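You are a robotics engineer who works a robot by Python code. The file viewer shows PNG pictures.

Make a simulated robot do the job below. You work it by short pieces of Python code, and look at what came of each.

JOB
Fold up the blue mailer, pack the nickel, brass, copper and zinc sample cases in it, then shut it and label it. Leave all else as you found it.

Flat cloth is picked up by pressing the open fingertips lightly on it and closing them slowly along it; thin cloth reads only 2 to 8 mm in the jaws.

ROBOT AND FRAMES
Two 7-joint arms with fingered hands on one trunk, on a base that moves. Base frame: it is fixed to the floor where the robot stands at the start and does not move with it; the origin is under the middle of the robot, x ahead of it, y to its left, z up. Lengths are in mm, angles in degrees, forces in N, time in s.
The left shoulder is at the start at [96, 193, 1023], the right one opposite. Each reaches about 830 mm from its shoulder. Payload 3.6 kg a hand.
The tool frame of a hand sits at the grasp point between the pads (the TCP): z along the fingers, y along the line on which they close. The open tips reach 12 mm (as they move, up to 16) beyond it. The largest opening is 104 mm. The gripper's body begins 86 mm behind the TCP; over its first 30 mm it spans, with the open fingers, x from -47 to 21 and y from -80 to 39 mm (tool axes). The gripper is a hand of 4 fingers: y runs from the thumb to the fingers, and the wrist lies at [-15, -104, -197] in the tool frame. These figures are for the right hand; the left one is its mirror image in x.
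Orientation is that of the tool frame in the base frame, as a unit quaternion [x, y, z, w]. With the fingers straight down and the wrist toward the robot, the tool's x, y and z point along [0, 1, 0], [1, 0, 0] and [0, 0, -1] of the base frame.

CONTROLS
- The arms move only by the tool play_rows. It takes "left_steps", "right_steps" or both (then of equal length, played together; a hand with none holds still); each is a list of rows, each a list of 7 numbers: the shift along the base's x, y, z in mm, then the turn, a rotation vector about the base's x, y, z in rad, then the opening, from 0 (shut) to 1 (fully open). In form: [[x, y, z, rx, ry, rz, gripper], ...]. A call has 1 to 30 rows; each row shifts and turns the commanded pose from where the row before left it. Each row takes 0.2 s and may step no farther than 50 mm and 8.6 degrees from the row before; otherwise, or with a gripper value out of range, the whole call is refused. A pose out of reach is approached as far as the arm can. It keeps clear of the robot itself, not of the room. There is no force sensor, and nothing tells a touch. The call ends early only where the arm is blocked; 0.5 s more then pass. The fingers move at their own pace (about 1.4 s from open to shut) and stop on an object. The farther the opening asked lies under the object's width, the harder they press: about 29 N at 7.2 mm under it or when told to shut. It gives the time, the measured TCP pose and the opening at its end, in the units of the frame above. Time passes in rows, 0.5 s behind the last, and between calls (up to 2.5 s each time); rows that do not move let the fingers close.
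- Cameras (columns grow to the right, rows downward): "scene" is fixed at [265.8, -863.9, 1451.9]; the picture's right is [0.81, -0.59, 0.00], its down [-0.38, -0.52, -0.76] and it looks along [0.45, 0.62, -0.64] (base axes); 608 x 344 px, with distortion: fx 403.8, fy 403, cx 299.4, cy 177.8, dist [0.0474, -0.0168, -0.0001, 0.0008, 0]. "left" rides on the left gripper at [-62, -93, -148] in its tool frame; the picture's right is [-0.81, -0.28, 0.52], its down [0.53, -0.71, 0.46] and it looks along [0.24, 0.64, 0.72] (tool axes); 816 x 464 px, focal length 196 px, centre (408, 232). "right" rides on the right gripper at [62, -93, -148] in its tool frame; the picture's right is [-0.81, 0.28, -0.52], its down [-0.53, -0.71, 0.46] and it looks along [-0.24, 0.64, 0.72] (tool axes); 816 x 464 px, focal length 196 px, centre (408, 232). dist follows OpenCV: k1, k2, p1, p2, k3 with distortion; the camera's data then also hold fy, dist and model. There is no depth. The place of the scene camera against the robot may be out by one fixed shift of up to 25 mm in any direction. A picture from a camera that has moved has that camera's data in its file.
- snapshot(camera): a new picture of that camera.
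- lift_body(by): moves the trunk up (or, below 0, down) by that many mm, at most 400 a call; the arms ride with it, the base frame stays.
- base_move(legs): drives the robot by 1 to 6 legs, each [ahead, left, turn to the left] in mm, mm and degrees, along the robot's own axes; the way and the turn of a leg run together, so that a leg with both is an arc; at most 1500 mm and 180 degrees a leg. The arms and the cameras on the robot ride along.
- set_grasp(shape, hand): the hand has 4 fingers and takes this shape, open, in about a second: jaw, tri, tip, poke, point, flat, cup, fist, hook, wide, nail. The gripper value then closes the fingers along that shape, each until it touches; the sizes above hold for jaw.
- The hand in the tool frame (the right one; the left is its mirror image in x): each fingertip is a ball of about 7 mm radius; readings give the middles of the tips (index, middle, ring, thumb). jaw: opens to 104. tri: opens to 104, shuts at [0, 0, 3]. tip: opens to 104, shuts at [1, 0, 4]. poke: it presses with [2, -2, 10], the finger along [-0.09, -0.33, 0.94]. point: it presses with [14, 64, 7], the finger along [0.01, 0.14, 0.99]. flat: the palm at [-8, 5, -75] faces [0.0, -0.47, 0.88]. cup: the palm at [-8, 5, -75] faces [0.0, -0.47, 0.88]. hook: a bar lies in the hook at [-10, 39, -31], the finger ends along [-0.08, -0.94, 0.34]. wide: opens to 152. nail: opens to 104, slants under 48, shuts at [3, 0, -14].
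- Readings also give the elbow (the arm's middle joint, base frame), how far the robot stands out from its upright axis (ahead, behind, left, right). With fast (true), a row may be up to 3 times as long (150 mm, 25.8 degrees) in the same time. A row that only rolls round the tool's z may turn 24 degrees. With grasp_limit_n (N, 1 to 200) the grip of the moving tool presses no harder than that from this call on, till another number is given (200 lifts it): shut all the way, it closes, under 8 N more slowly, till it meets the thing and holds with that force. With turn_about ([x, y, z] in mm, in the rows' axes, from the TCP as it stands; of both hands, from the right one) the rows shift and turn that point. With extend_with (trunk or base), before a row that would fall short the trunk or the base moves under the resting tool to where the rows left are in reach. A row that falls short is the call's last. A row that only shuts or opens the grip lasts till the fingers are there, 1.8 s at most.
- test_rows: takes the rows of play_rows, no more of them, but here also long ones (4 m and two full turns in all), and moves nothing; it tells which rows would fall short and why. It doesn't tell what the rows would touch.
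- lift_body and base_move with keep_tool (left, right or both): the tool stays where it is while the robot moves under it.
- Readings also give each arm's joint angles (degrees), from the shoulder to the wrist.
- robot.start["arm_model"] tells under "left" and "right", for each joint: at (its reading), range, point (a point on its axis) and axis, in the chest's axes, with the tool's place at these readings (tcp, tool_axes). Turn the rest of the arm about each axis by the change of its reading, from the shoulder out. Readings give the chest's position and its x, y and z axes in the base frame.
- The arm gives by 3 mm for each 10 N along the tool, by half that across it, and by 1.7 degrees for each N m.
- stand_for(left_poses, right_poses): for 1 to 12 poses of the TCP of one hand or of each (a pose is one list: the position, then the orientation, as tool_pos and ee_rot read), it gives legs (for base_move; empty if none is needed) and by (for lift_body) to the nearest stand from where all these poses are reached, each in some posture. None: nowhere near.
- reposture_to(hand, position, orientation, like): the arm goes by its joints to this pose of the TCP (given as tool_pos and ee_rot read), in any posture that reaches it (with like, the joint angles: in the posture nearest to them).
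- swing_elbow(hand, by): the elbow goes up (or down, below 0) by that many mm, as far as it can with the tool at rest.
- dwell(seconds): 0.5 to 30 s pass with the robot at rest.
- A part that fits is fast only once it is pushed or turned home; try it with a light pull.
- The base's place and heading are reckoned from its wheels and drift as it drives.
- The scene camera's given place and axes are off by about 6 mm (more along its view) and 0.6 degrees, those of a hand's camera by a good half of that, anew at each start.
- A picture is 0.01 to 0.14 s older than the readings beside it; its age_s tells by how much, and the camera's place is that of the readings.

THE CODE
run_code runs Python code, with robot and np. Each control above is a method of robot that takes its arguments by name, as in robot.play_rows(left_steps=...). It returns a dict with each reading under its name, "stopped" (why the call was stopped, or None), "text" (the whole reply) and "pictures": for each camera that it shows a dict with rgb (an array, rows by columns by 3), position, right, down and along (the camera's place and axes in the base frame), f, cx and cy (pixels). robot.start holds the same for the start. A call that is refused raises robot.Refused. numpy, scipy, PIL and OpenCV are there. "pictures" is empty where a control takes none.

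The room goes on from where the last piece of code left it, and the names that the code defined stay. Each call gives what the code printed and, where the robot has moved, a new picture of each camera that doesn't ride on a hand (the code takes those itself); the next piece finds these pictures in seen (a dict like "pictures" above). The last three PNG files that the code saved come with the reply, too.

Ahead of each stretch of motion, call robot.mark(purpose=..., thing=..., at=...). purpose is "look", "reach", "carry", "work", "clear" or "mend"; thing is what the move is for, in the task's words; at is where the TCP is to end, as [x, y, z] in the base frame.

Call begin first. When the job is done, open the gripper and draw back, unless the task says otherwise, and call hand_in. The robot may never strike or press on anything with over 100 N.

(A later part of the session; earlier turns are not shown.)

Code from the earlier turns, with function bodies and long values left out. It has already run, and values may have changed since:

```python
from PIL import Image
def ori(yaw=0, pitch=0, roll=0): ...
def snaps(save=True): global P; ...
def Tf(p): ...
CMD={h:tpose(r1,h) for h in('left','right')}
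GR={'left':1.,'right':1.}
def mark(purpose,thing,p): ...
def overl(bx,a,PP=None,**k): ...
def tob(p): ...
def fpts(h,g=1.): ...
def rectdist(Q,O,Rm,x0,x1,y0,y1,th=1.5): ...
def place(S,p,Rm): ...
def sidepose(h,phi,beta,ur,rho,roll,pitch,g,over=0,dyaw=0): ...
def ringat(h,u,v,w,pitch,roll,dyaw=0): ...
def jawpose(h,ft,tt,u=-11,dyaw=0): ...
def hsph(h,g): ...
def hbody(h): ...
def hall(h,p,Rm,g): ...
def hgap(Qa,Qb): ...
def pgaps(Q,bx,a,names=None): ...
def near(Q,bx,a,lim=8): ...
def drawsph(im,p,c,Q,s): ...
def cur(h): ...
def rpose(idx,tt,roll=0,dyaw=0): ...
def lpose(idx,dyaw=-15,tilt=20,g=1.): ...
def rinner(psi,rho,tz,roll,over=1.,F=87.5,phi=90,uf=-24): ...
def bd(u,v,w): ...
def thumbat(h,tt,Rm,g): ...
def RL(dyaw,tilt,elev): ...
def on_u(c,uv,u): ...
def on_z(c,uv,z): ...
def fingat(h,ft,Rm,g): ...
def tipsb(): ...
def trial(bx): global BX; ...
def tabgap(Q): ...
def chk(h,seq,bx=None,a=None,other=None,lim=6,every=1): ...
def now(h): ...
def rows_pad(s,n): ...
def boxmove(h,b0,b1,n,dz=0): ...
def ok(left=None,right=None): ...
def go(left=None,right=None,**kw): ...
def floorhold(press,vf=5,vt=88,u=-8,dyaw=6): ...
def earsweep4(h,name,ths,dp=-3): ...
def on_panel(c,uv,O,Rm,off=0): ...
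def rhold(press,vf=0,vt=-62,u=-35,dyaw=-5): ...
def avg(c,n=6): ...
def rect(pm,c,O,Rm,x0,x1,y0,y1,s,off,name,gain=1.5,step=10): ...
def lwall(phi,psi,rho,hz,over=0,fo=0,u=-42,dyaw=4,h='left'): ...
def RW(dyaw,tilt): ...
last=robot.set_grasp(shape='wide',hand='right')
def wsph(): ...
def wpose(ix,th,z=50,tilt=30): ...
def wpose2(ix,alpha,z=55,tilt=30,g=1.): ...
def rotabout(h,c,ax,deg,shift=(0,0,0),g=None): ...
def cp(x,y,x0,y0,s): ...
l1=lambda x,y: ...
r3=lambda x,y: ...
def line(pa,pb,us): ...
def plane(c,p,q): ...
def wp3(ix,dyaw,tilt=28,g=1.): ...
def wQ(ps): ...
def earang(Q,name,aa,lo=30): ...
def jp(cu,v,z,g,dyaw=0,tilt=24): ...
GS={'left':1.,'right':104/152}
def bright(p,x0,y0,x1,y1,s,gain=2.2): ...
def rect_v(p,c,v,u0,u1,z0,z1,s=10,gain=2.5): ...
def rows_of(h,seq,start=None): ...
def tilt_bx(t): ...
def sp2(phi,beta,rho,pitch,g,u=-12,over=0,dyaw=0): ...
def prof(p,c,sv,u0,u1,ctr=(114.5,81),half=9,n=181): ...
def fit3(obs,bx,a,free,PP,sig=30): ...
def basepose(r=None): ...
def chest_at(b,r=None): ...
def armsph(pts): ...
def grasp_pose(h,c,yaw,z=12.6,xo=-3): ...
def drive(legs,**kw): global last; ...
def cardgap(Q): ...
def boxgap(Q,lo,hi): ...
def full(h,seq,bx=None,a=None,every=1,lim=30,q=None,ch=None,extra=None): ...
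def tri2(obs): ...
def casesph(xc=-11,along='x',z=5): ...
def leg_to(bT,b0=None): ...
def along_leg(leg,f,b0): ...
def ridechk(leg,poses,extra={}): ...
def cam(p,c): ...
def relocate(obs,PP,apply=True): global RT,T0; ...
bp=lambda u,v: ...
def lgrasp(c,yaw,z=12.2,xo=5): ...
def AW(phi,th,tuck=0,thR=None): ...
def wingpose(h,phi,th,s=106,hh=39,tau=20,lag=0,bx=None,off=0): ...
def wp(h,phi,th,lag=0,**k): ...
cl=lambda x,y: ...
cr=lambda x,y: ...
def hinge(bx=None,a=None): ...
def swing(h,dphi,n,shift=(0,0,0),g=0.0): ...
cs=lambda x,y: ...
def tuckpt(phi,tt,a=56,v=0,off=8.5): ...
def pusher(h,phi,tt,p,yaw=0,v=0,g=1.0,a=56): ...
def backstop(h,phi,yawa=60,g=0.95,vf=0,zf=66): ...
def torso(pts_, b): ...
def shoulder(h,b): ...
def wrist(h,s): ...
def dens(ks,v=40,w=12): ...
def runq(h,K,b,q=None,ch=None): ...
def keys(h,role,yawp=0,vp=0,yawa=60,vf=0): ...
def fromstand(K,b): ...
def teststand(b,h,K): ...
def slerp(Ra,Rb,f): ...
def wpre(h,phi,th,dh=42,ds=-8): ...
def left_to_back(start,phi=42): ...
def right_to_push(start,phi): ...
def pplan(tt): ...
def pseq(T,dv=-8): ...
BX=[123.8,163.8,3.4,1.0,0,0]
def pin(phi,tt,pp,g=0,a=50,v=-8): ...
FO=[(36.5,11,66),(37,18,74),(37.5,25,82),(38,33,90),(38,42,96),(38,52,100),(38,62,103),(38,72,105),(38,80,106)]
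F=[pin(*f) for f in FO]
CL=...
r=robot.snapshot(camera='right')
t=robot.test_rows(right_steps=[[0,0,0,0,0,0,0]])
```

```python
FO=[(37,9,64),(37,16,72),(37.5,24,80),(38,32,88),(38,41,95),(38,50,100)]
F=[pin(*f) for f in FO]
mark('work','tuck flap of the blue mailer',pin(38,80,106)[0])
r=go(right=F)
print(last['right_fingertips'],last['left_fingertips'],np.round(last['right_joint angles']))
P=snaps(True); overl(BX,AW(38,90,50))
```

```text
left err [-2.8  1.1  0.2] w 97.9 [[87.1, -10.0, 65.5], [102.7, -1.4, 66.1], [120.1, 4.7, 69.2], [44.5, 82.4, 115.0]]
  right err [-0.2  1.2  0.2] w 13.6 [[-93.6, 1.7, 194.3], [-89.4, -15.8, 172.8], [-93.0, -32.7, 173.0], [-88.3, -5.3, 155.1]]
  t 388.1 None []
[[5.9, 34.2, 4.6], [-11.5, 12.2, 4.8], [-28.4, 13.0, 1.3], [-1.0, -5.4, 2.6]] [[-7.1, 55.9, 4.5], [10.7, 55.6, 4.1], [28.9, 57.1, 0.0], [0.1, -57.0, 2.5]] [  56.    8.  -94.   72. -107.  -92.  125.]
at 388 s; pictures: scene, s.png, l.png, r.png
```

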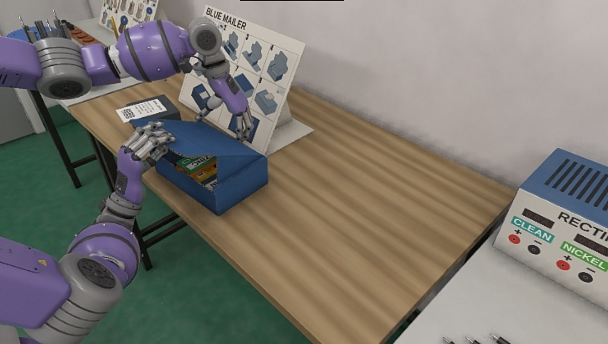

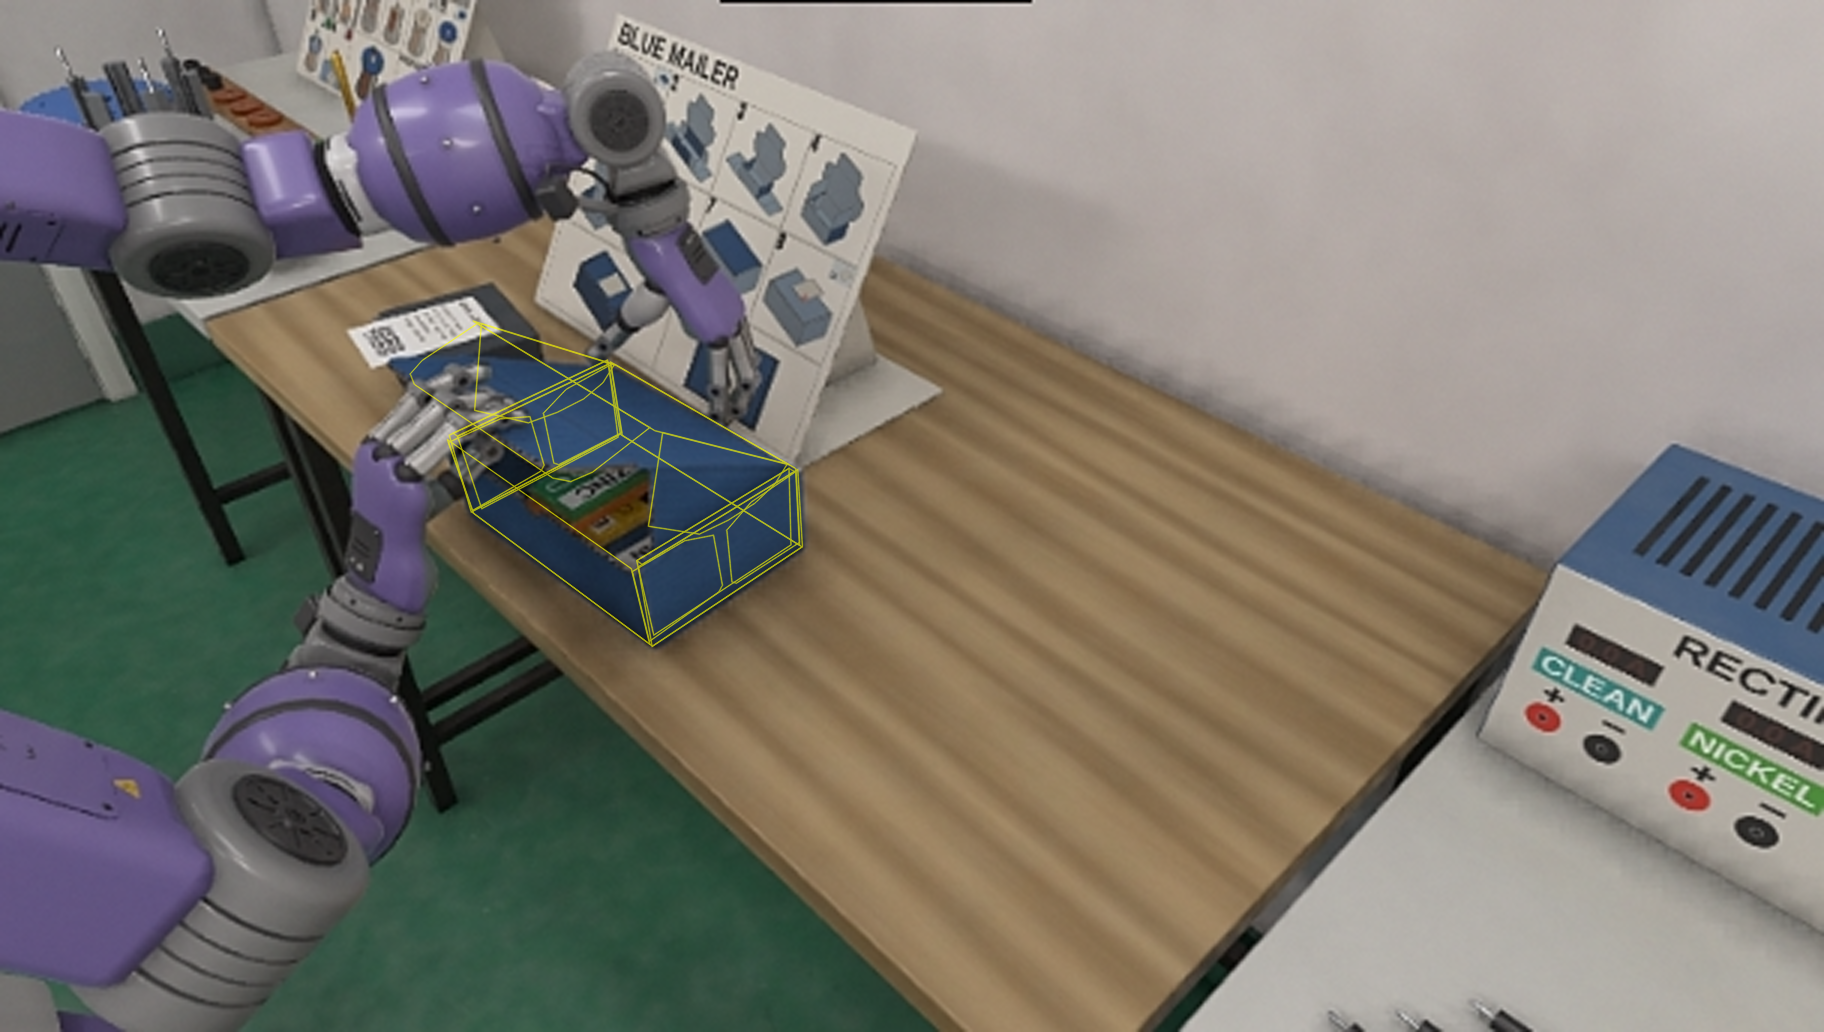

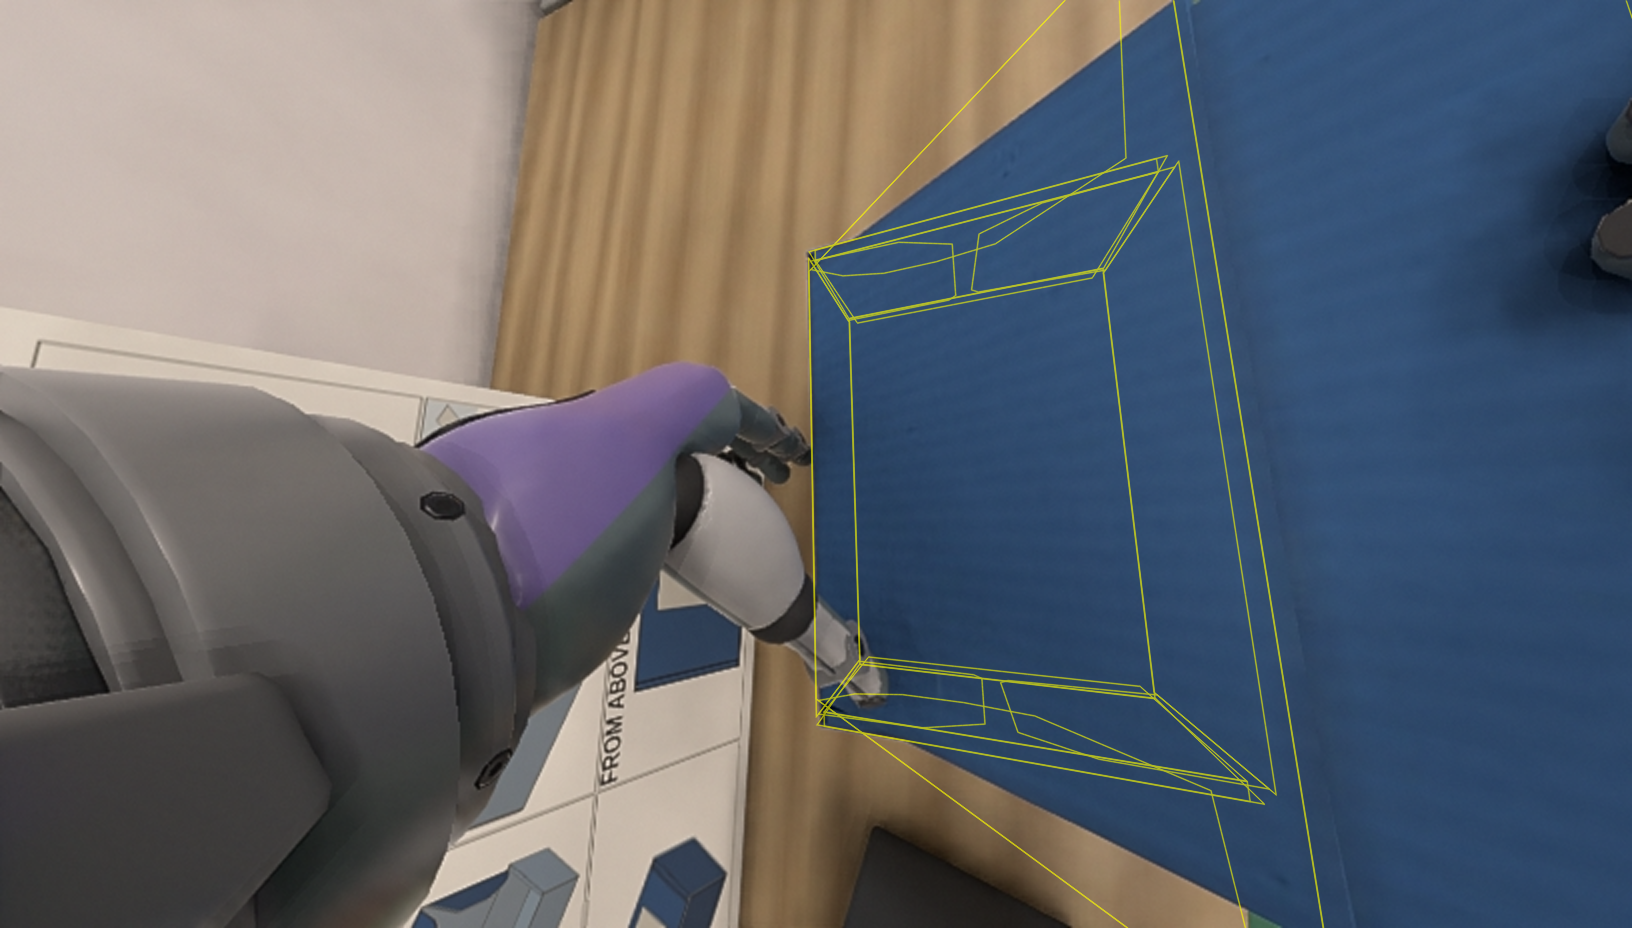

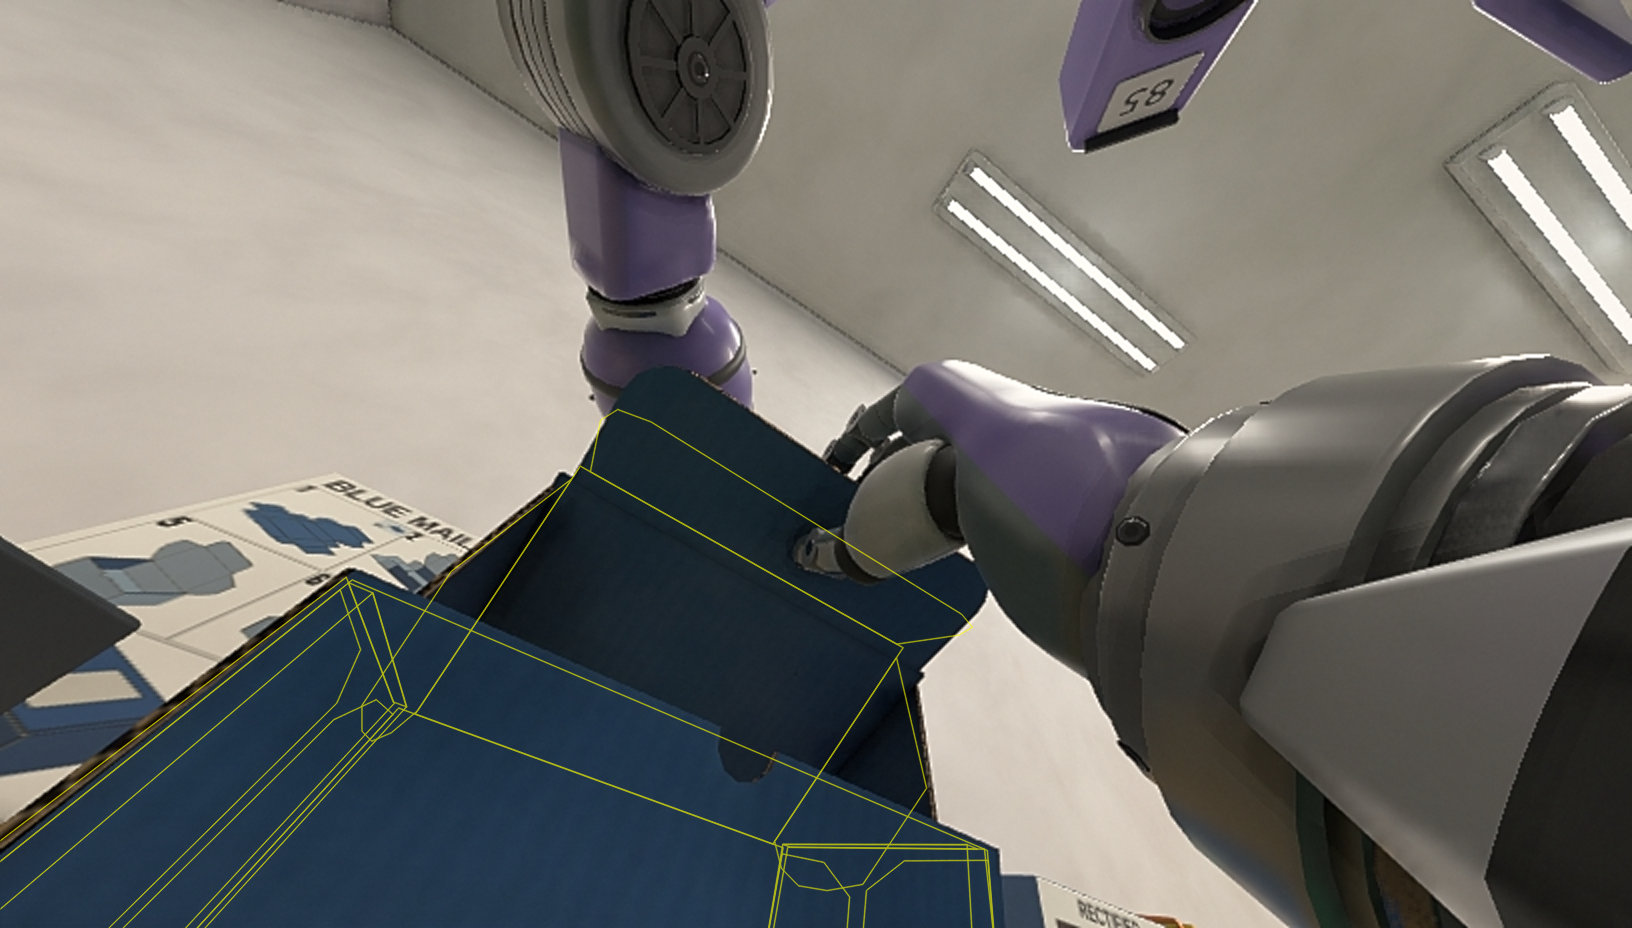

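```python
t=robot.test_rows(right_steps=[[0,0,0,0,0,0,0]]); print(t['text'])
import re
def tipsnow(h):
    t=robot.test_rows(**{h+'_steps':[[0,0,0,0,0,0,float(GR[h]*GS[h])]]})['text']; return tob(Tf(np.array(eval(t[t.index('[['):t.index(']]')+2]))))
print(tipsnow('right').round())
P=snaps(True); overl(BX,AW(28,90,9))
```

```text
every row is in reach
right fingertips at the last pose, as now bent (base frame): [[453.0, -125.0, 993.0], [461.0, -141.0, 972.0], [461.0, -159.0, 972.0], [460.0, -131.0, 954.0]]
[[-94.   1. 194.]
 [-89. -16. 173.]
 [-93. -33. 173.]
 [-88.  -6. 155.]]
at 388 s; pictures: scene, s.png, l.png, r.png
```

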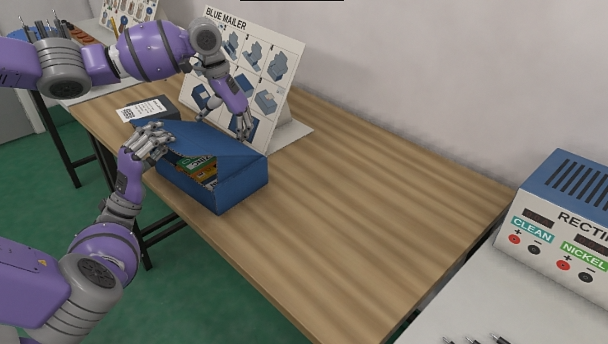

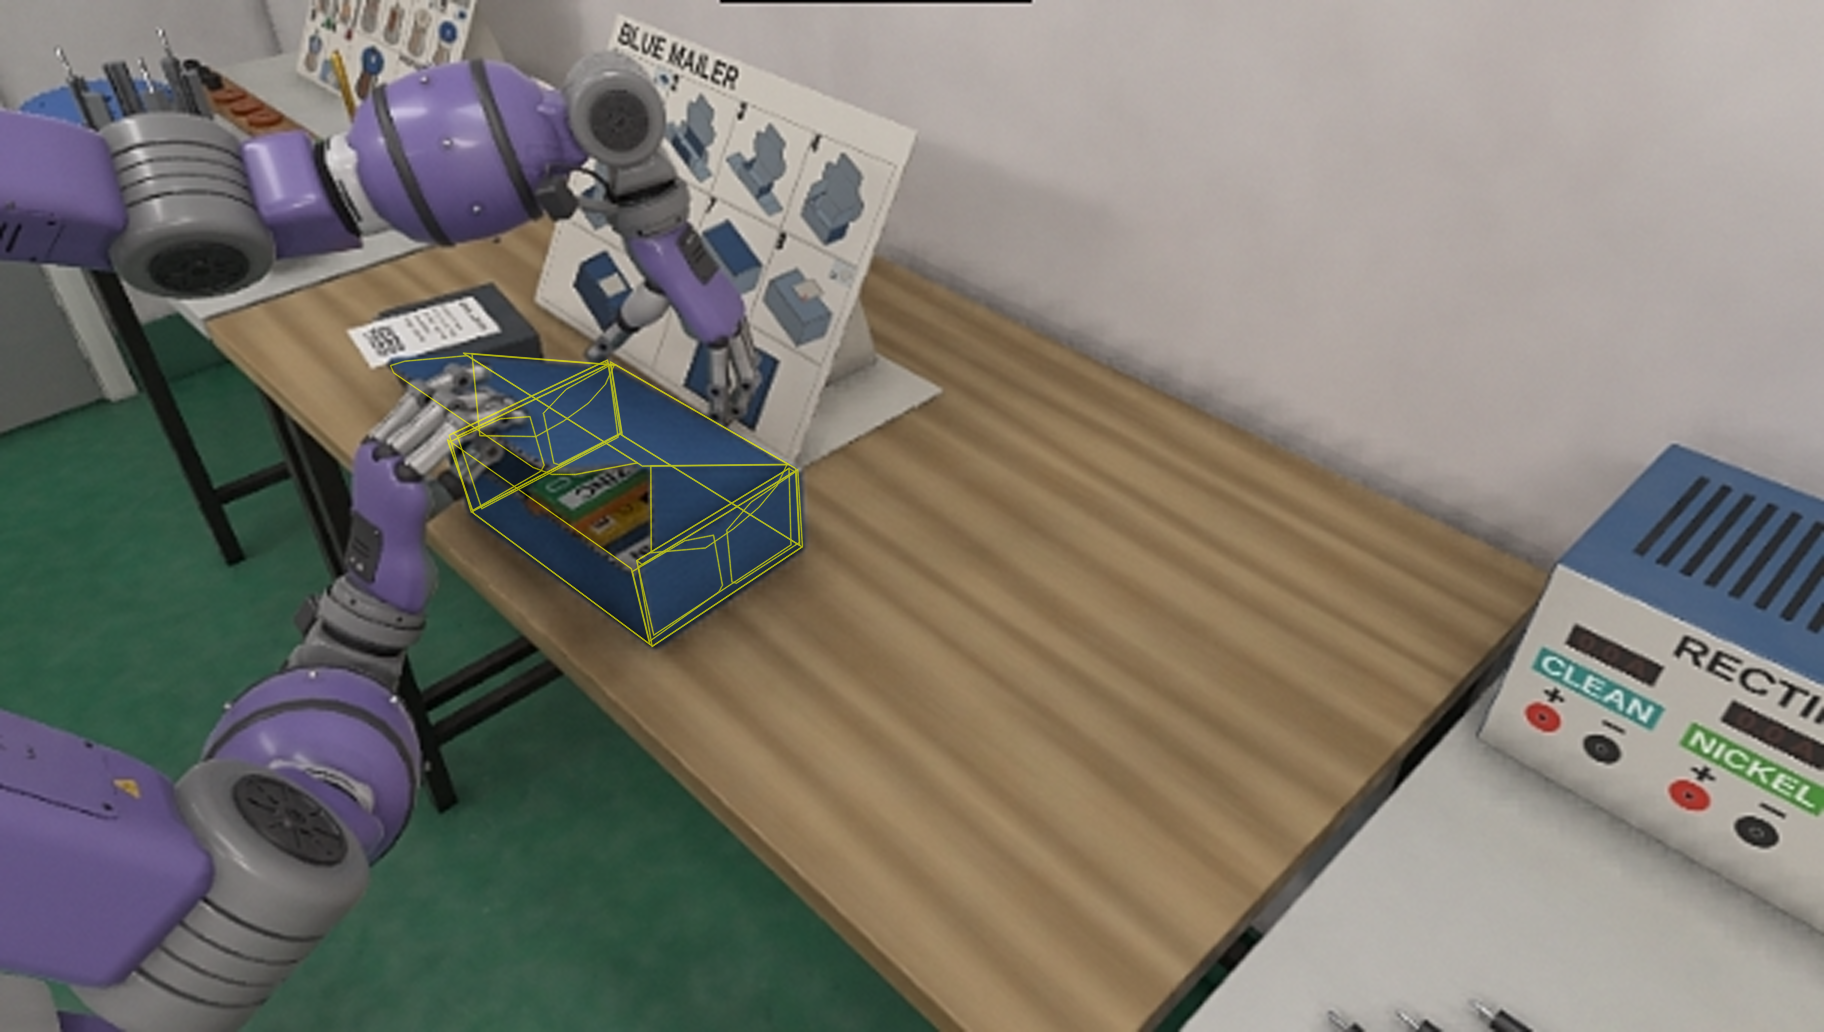

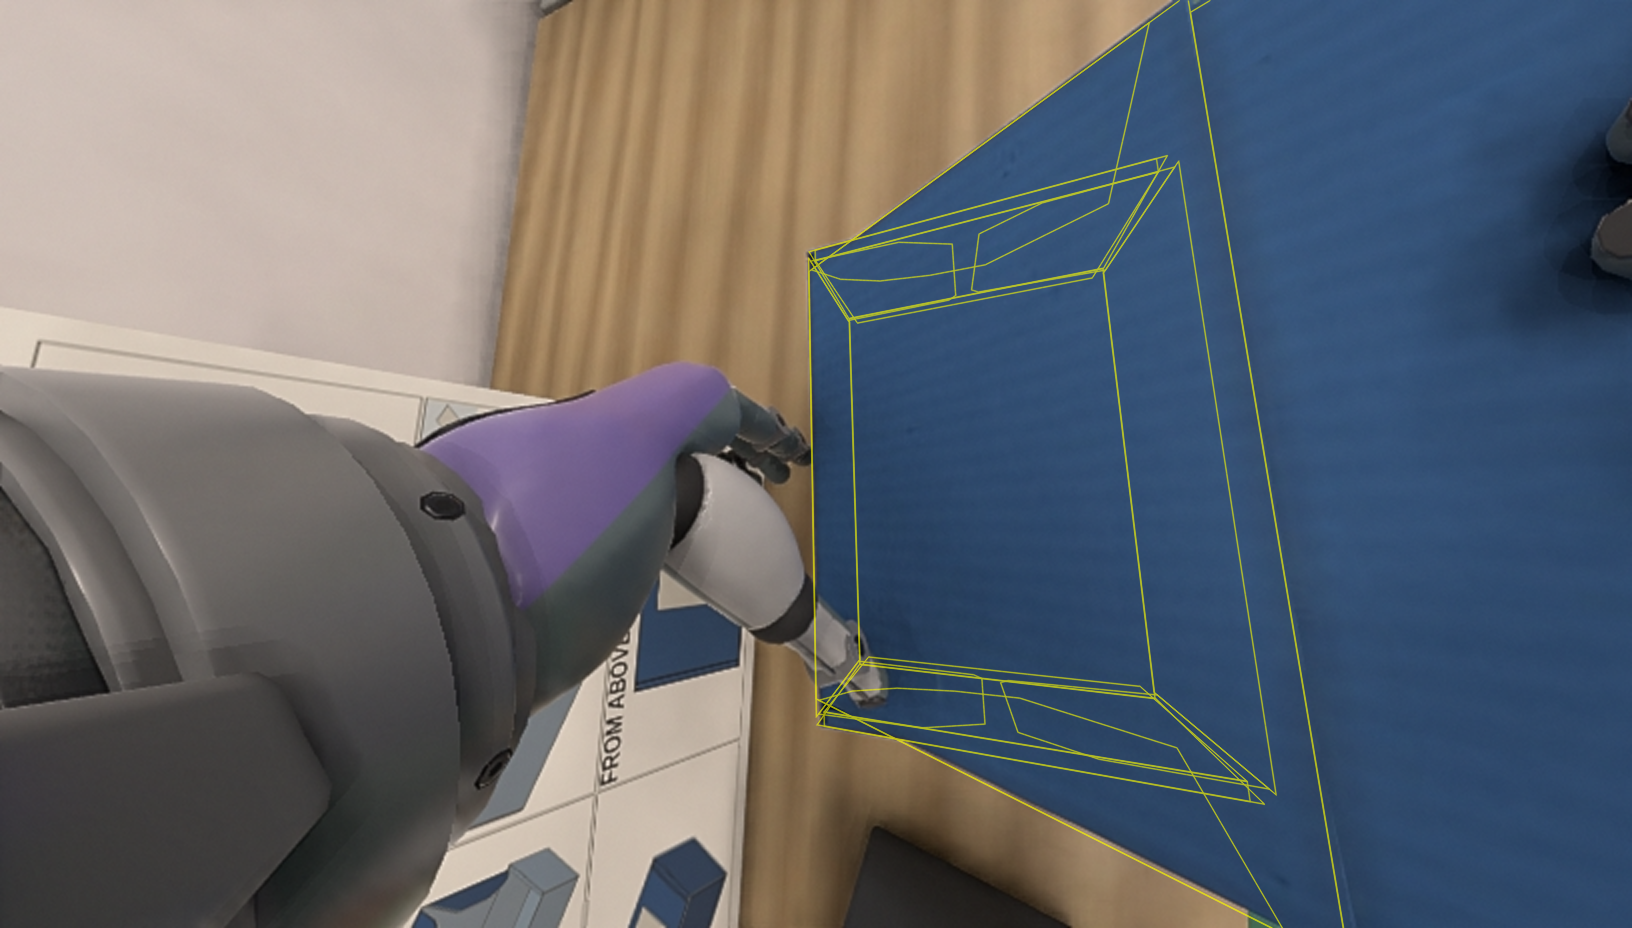

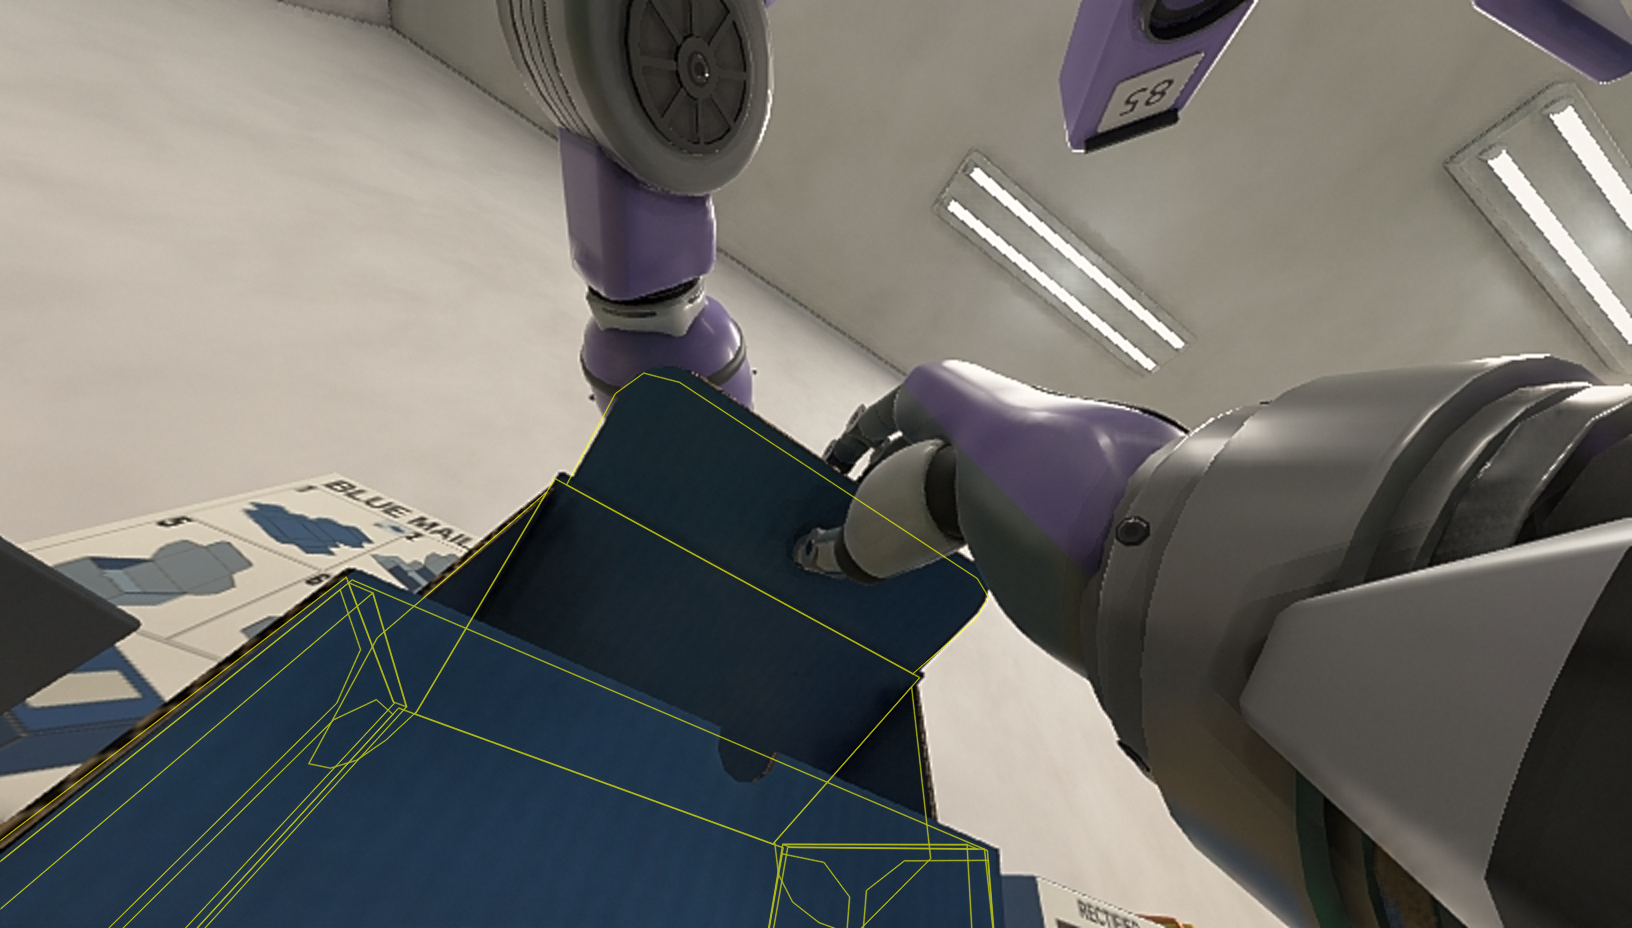

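```python
r=go(right=[(*CMD['right'],0.0)]*2,grasp_limit_n=30)
print(last['right_fingertips'],last['left_fingertips'])
```

```text
left err [-2.9  1.   0.2] w 97.9 [[87.1, -10.1, 65.5], [102.6, -1.5, 66.1], [120.1, 4.6, 69.2], [44.5, 82.3, 115.0]]
  right err [-0.1  1.1 -0. ] w 5.0 [[-90.8, 1.9, 179.6], [-89.3, -15.9, 172.6], [-92.9, -32.8, 172.8], [-88.3, -5.5, 154.8]]
  t 389.0 None []
[[6.3, 19.4, 4.5], [-11.5, 12.2, 4.8], [-28.4, 13.0, 1.3], [-1.0, -5.4, 2.6]] [[-7.1, 55.9, 4.5], [10.7, 55.6, 4.1], [28.9, 57.1, 0.0], [0.1, -57.0, 2.5]]
at 389 s; pictures: scene
```

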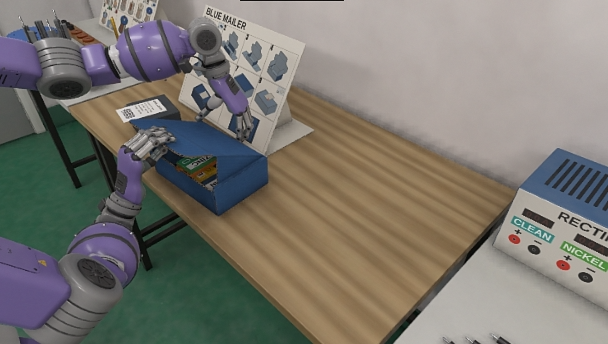

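```python
r=go(right=[(*CMD['right'],0.0)]*4)
print(last['right_fingertips'],last['left_fingertips'])
P=snaps(True); overl(BX,AW(28,90,9))
```

```text
left err [-2.4  1.2  0.1] w 97.9 [[87.6, -9.9, 65.4], [103.1, -1.2, 65.9], [120.6, 4.9, 69.0], [44.9, 82.5, 114.9]]
  right err [ 0.1  1.  -0.9] w 3.4 [[-90.8, 1.3, 170.2], [-89.7, -15.8, 169.0], [-92.3, -31.1, 170.8], [-88.9, -4.1, 157.2]]
  t 390.0 None []
[[5.7, 11.1, 2.7], [-11.4, 9.7, 3.7], [-26.7, 11.8, 1.4], [0.4, -2.0, 2.4]] [[-7.1, 55.9, 4.5], [10.7, 55.6, 4.1], [28.9, 57.1, 0.0], [0.1, -57.0, 2.5]]
at 390 s; pictures: scene, s.png, l.png, r.png
```

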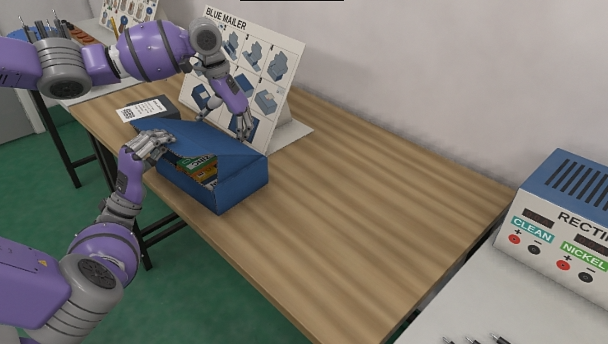

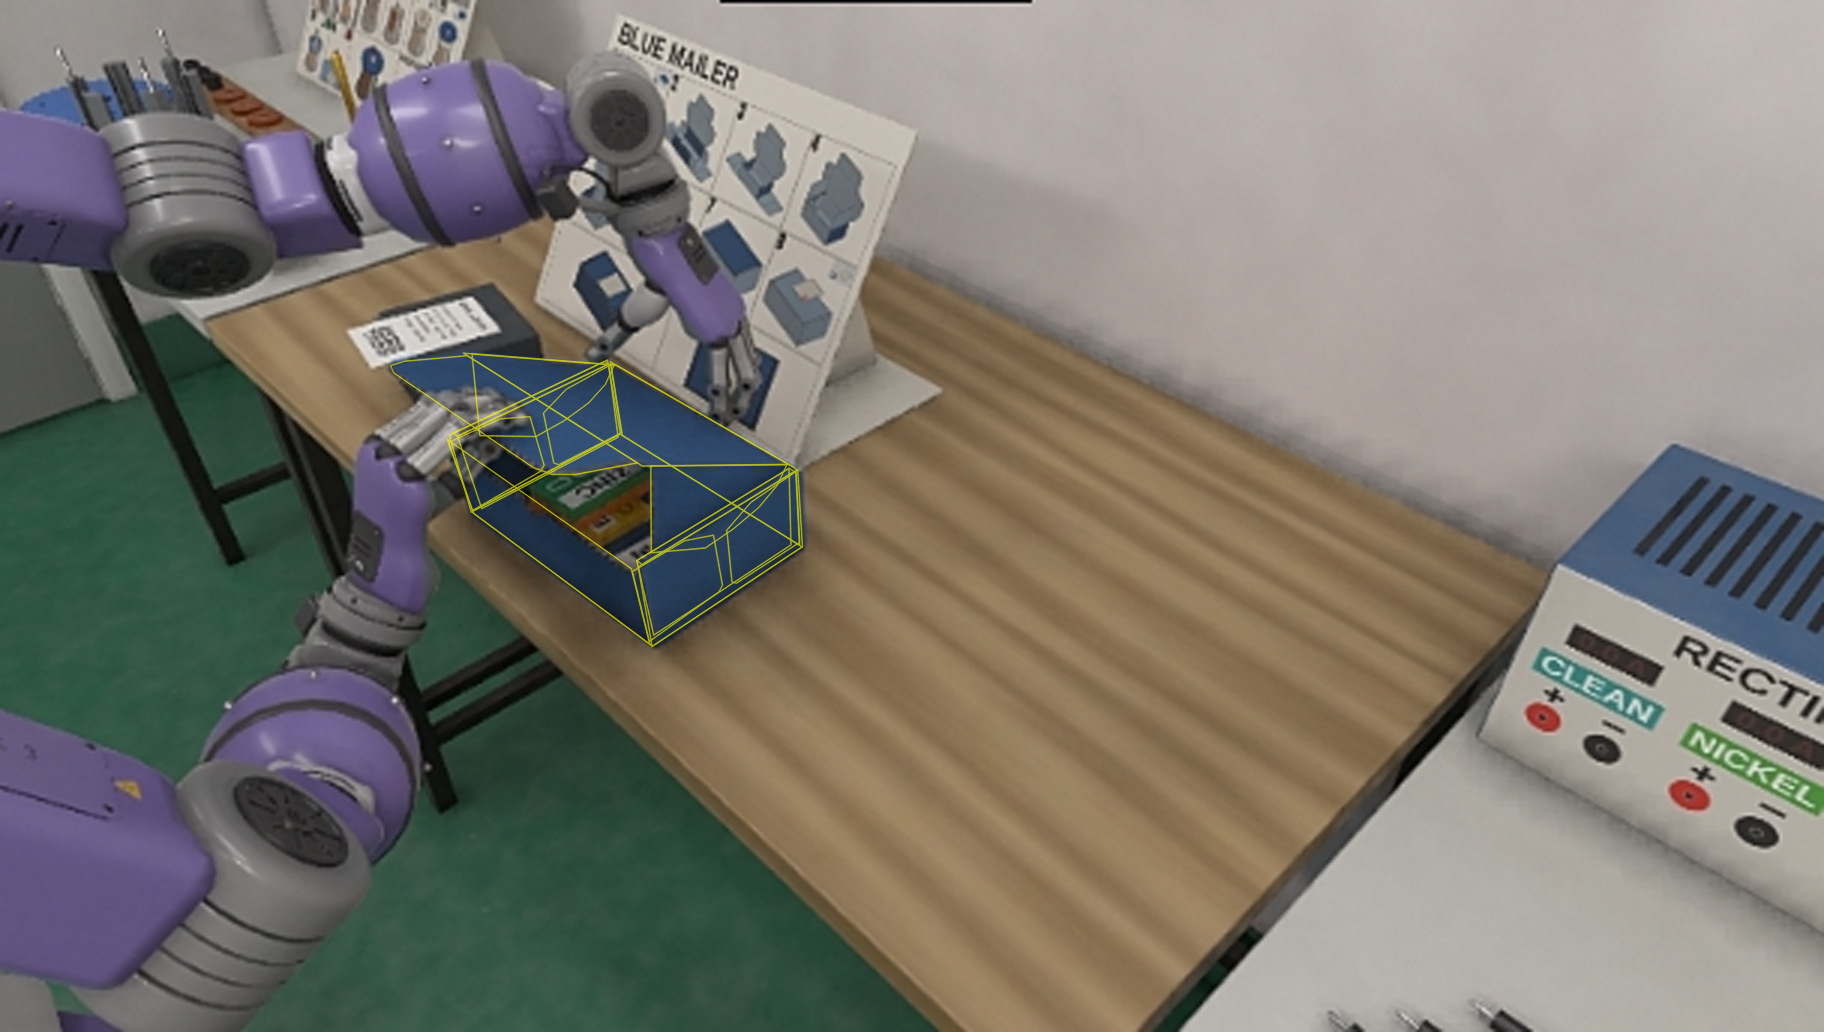

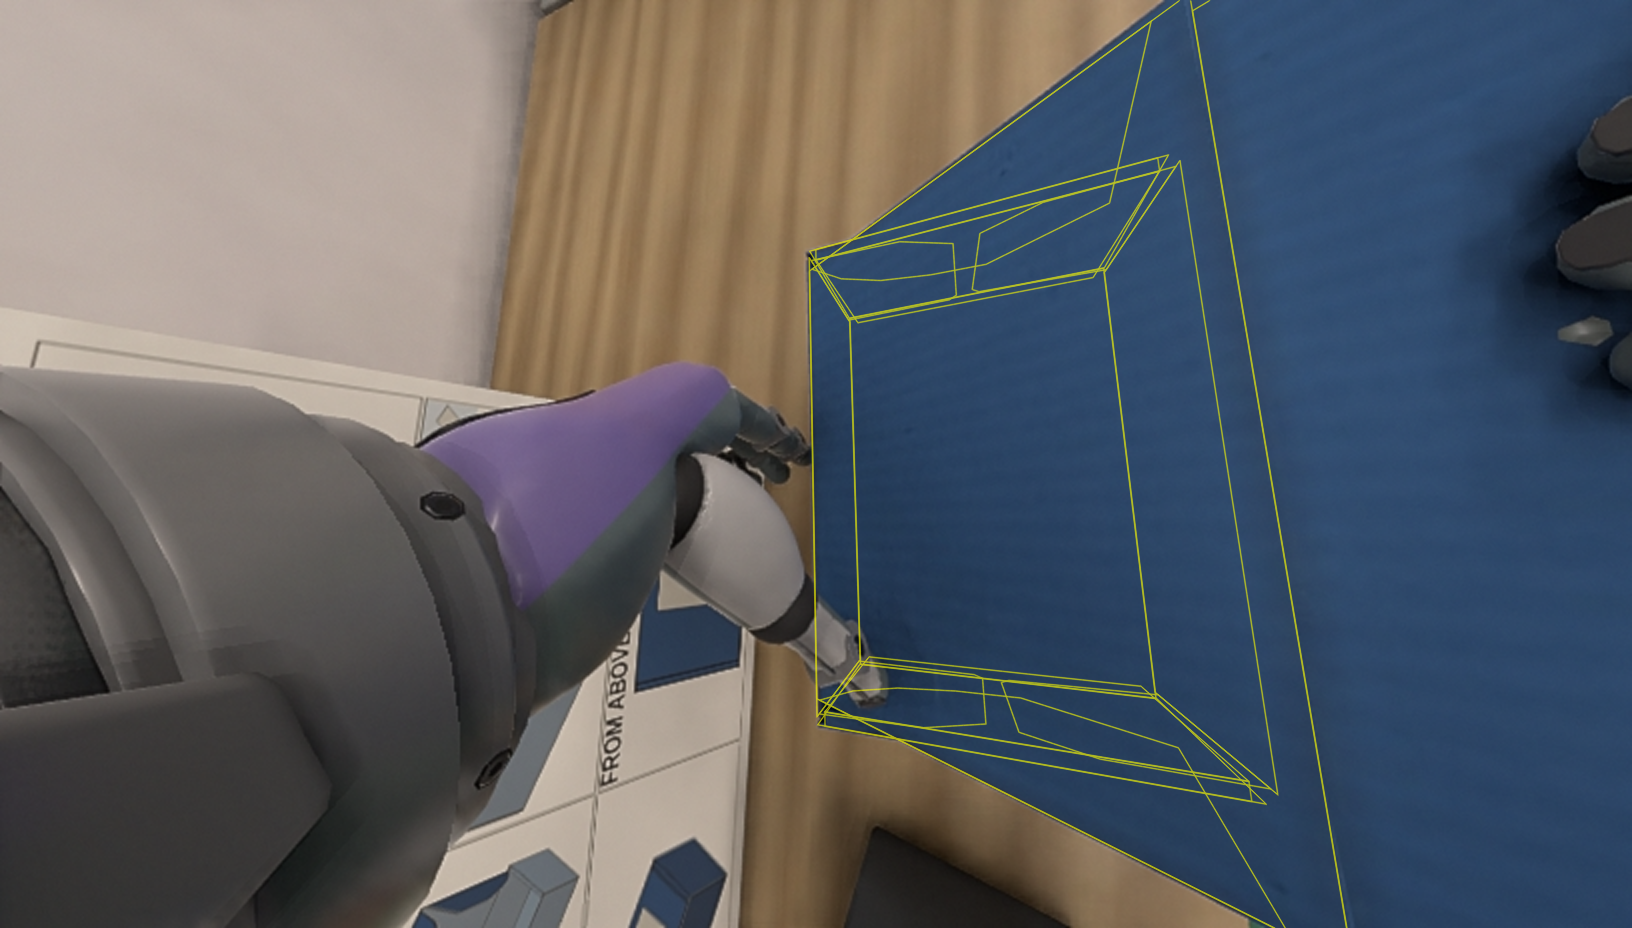

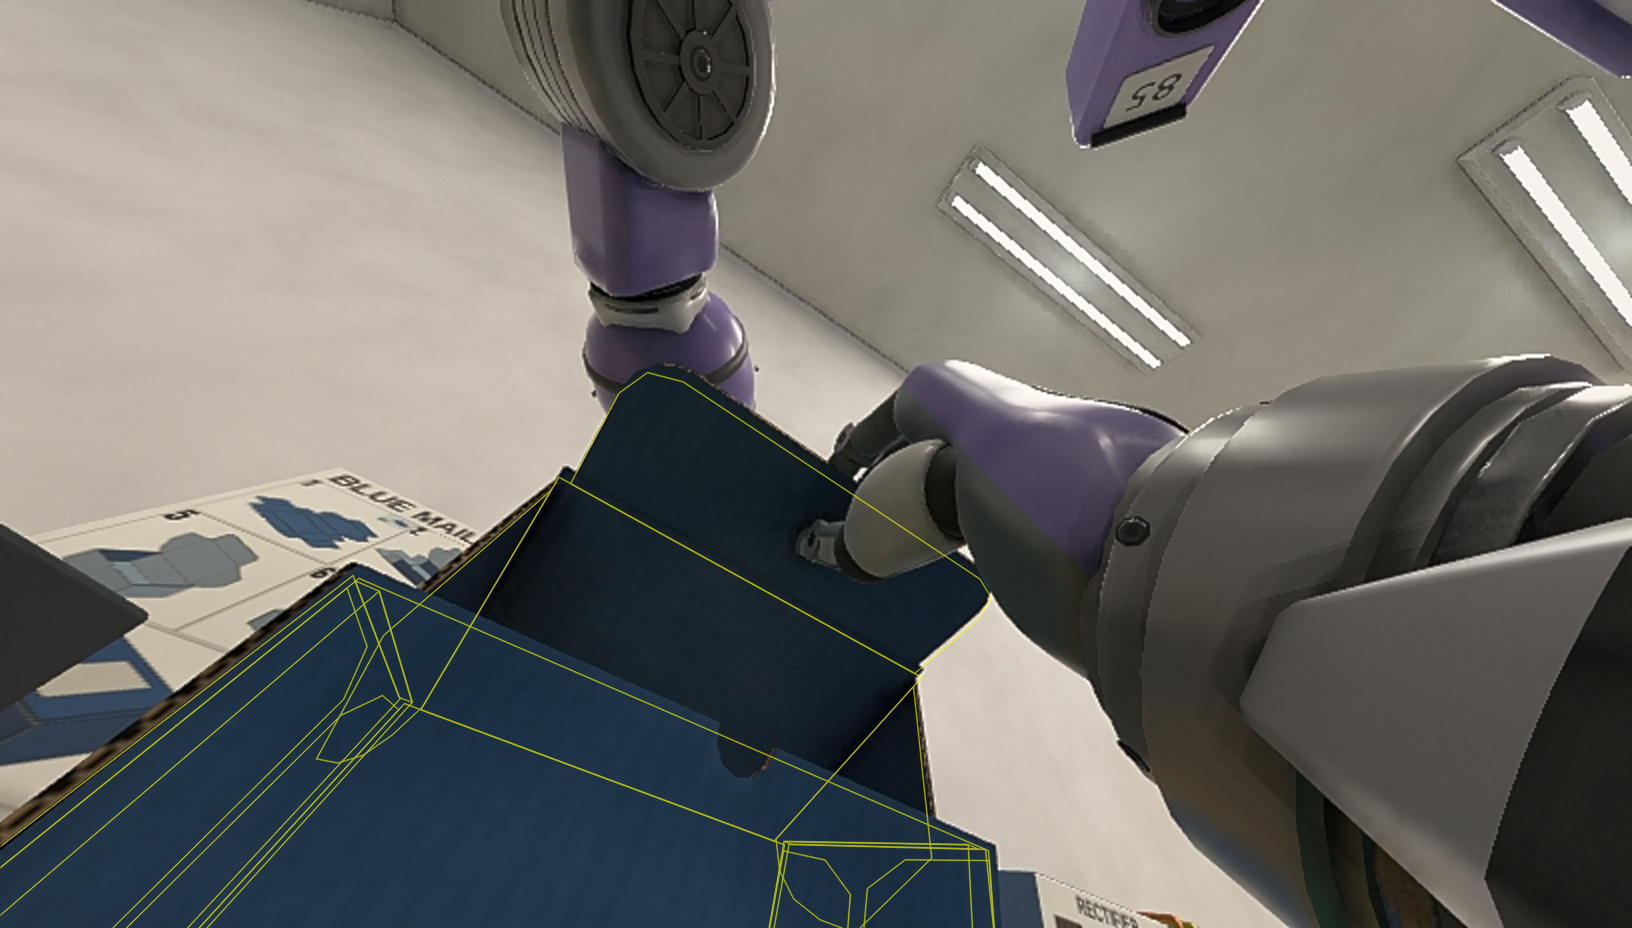

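```python
def pin2(phi,tt,pp,a=39):
    c,Rm=tuckpt(phi,tt,a,-6.5,off=0); Rt=ori(BX[2],pp); return c-Rt@[-2.5,4,3],Rt,0.0
print(tob(CMD['right'][0]).round(1),tob(pin2(28.5,10,100)[0]).round(1))
FO=[(32,26,100),(34.5,38,100),(36,49,101),(36.5,58,102)]
F=[pin2(*f) for f in FO]; print([tob(s[0]).round().tolist() for s in F])
mark('work','tuck flap of the blue mailer',pin2(37,80,106)[0])
r=go(right=F)
print(last['right_fingertips'],last['left_fingertips'],np.round(last['right_joint angles']))
P=snaps(True); overl(BX,AW(36.5,90,58))
```

```text
[-91.7  -5.5 159.7] [-92.1  -4.  158.1]
[[-89.0, -4.0, 158.0], [-86.0, -4.0, 157.0], [-83.0, -4.0, 153.0], [-80.0, -4.0, 149.0]]
  left err [-0.9  1.8 -0. ] w 98.9 [[94.4, -10.9, 66.7], [105.1, -0.4, 66.1], [122.4, 5.8, 69.3], [45.8, 82.9, 114.6]]
  right err [-3.   1.1  2.1] w 3.4 [[-82.0, 2.4, 163.1], [-81.5, -15.3, 162.4], [-84.1, -30.8, 164.3], [-81.6, -4.0, 150.2]]
  t 391.3 None []
[[5.2, 11.8, 3.5], [-12.5, 10.8, 3.9], [-28.1, 13.1, 1.8], [-1.1, -1.0, 1.3]] [[-3.7, 58.9, 1.8], [10.7, 55.6, 4.1], [28.9, 57.1, 0.0], [0.1, -57.0, 2.5]] [  56.    5.  -94.   64. -108.  -94.  128.]
at 391 s; pictures: scene, s.png, l.png, r.png
```

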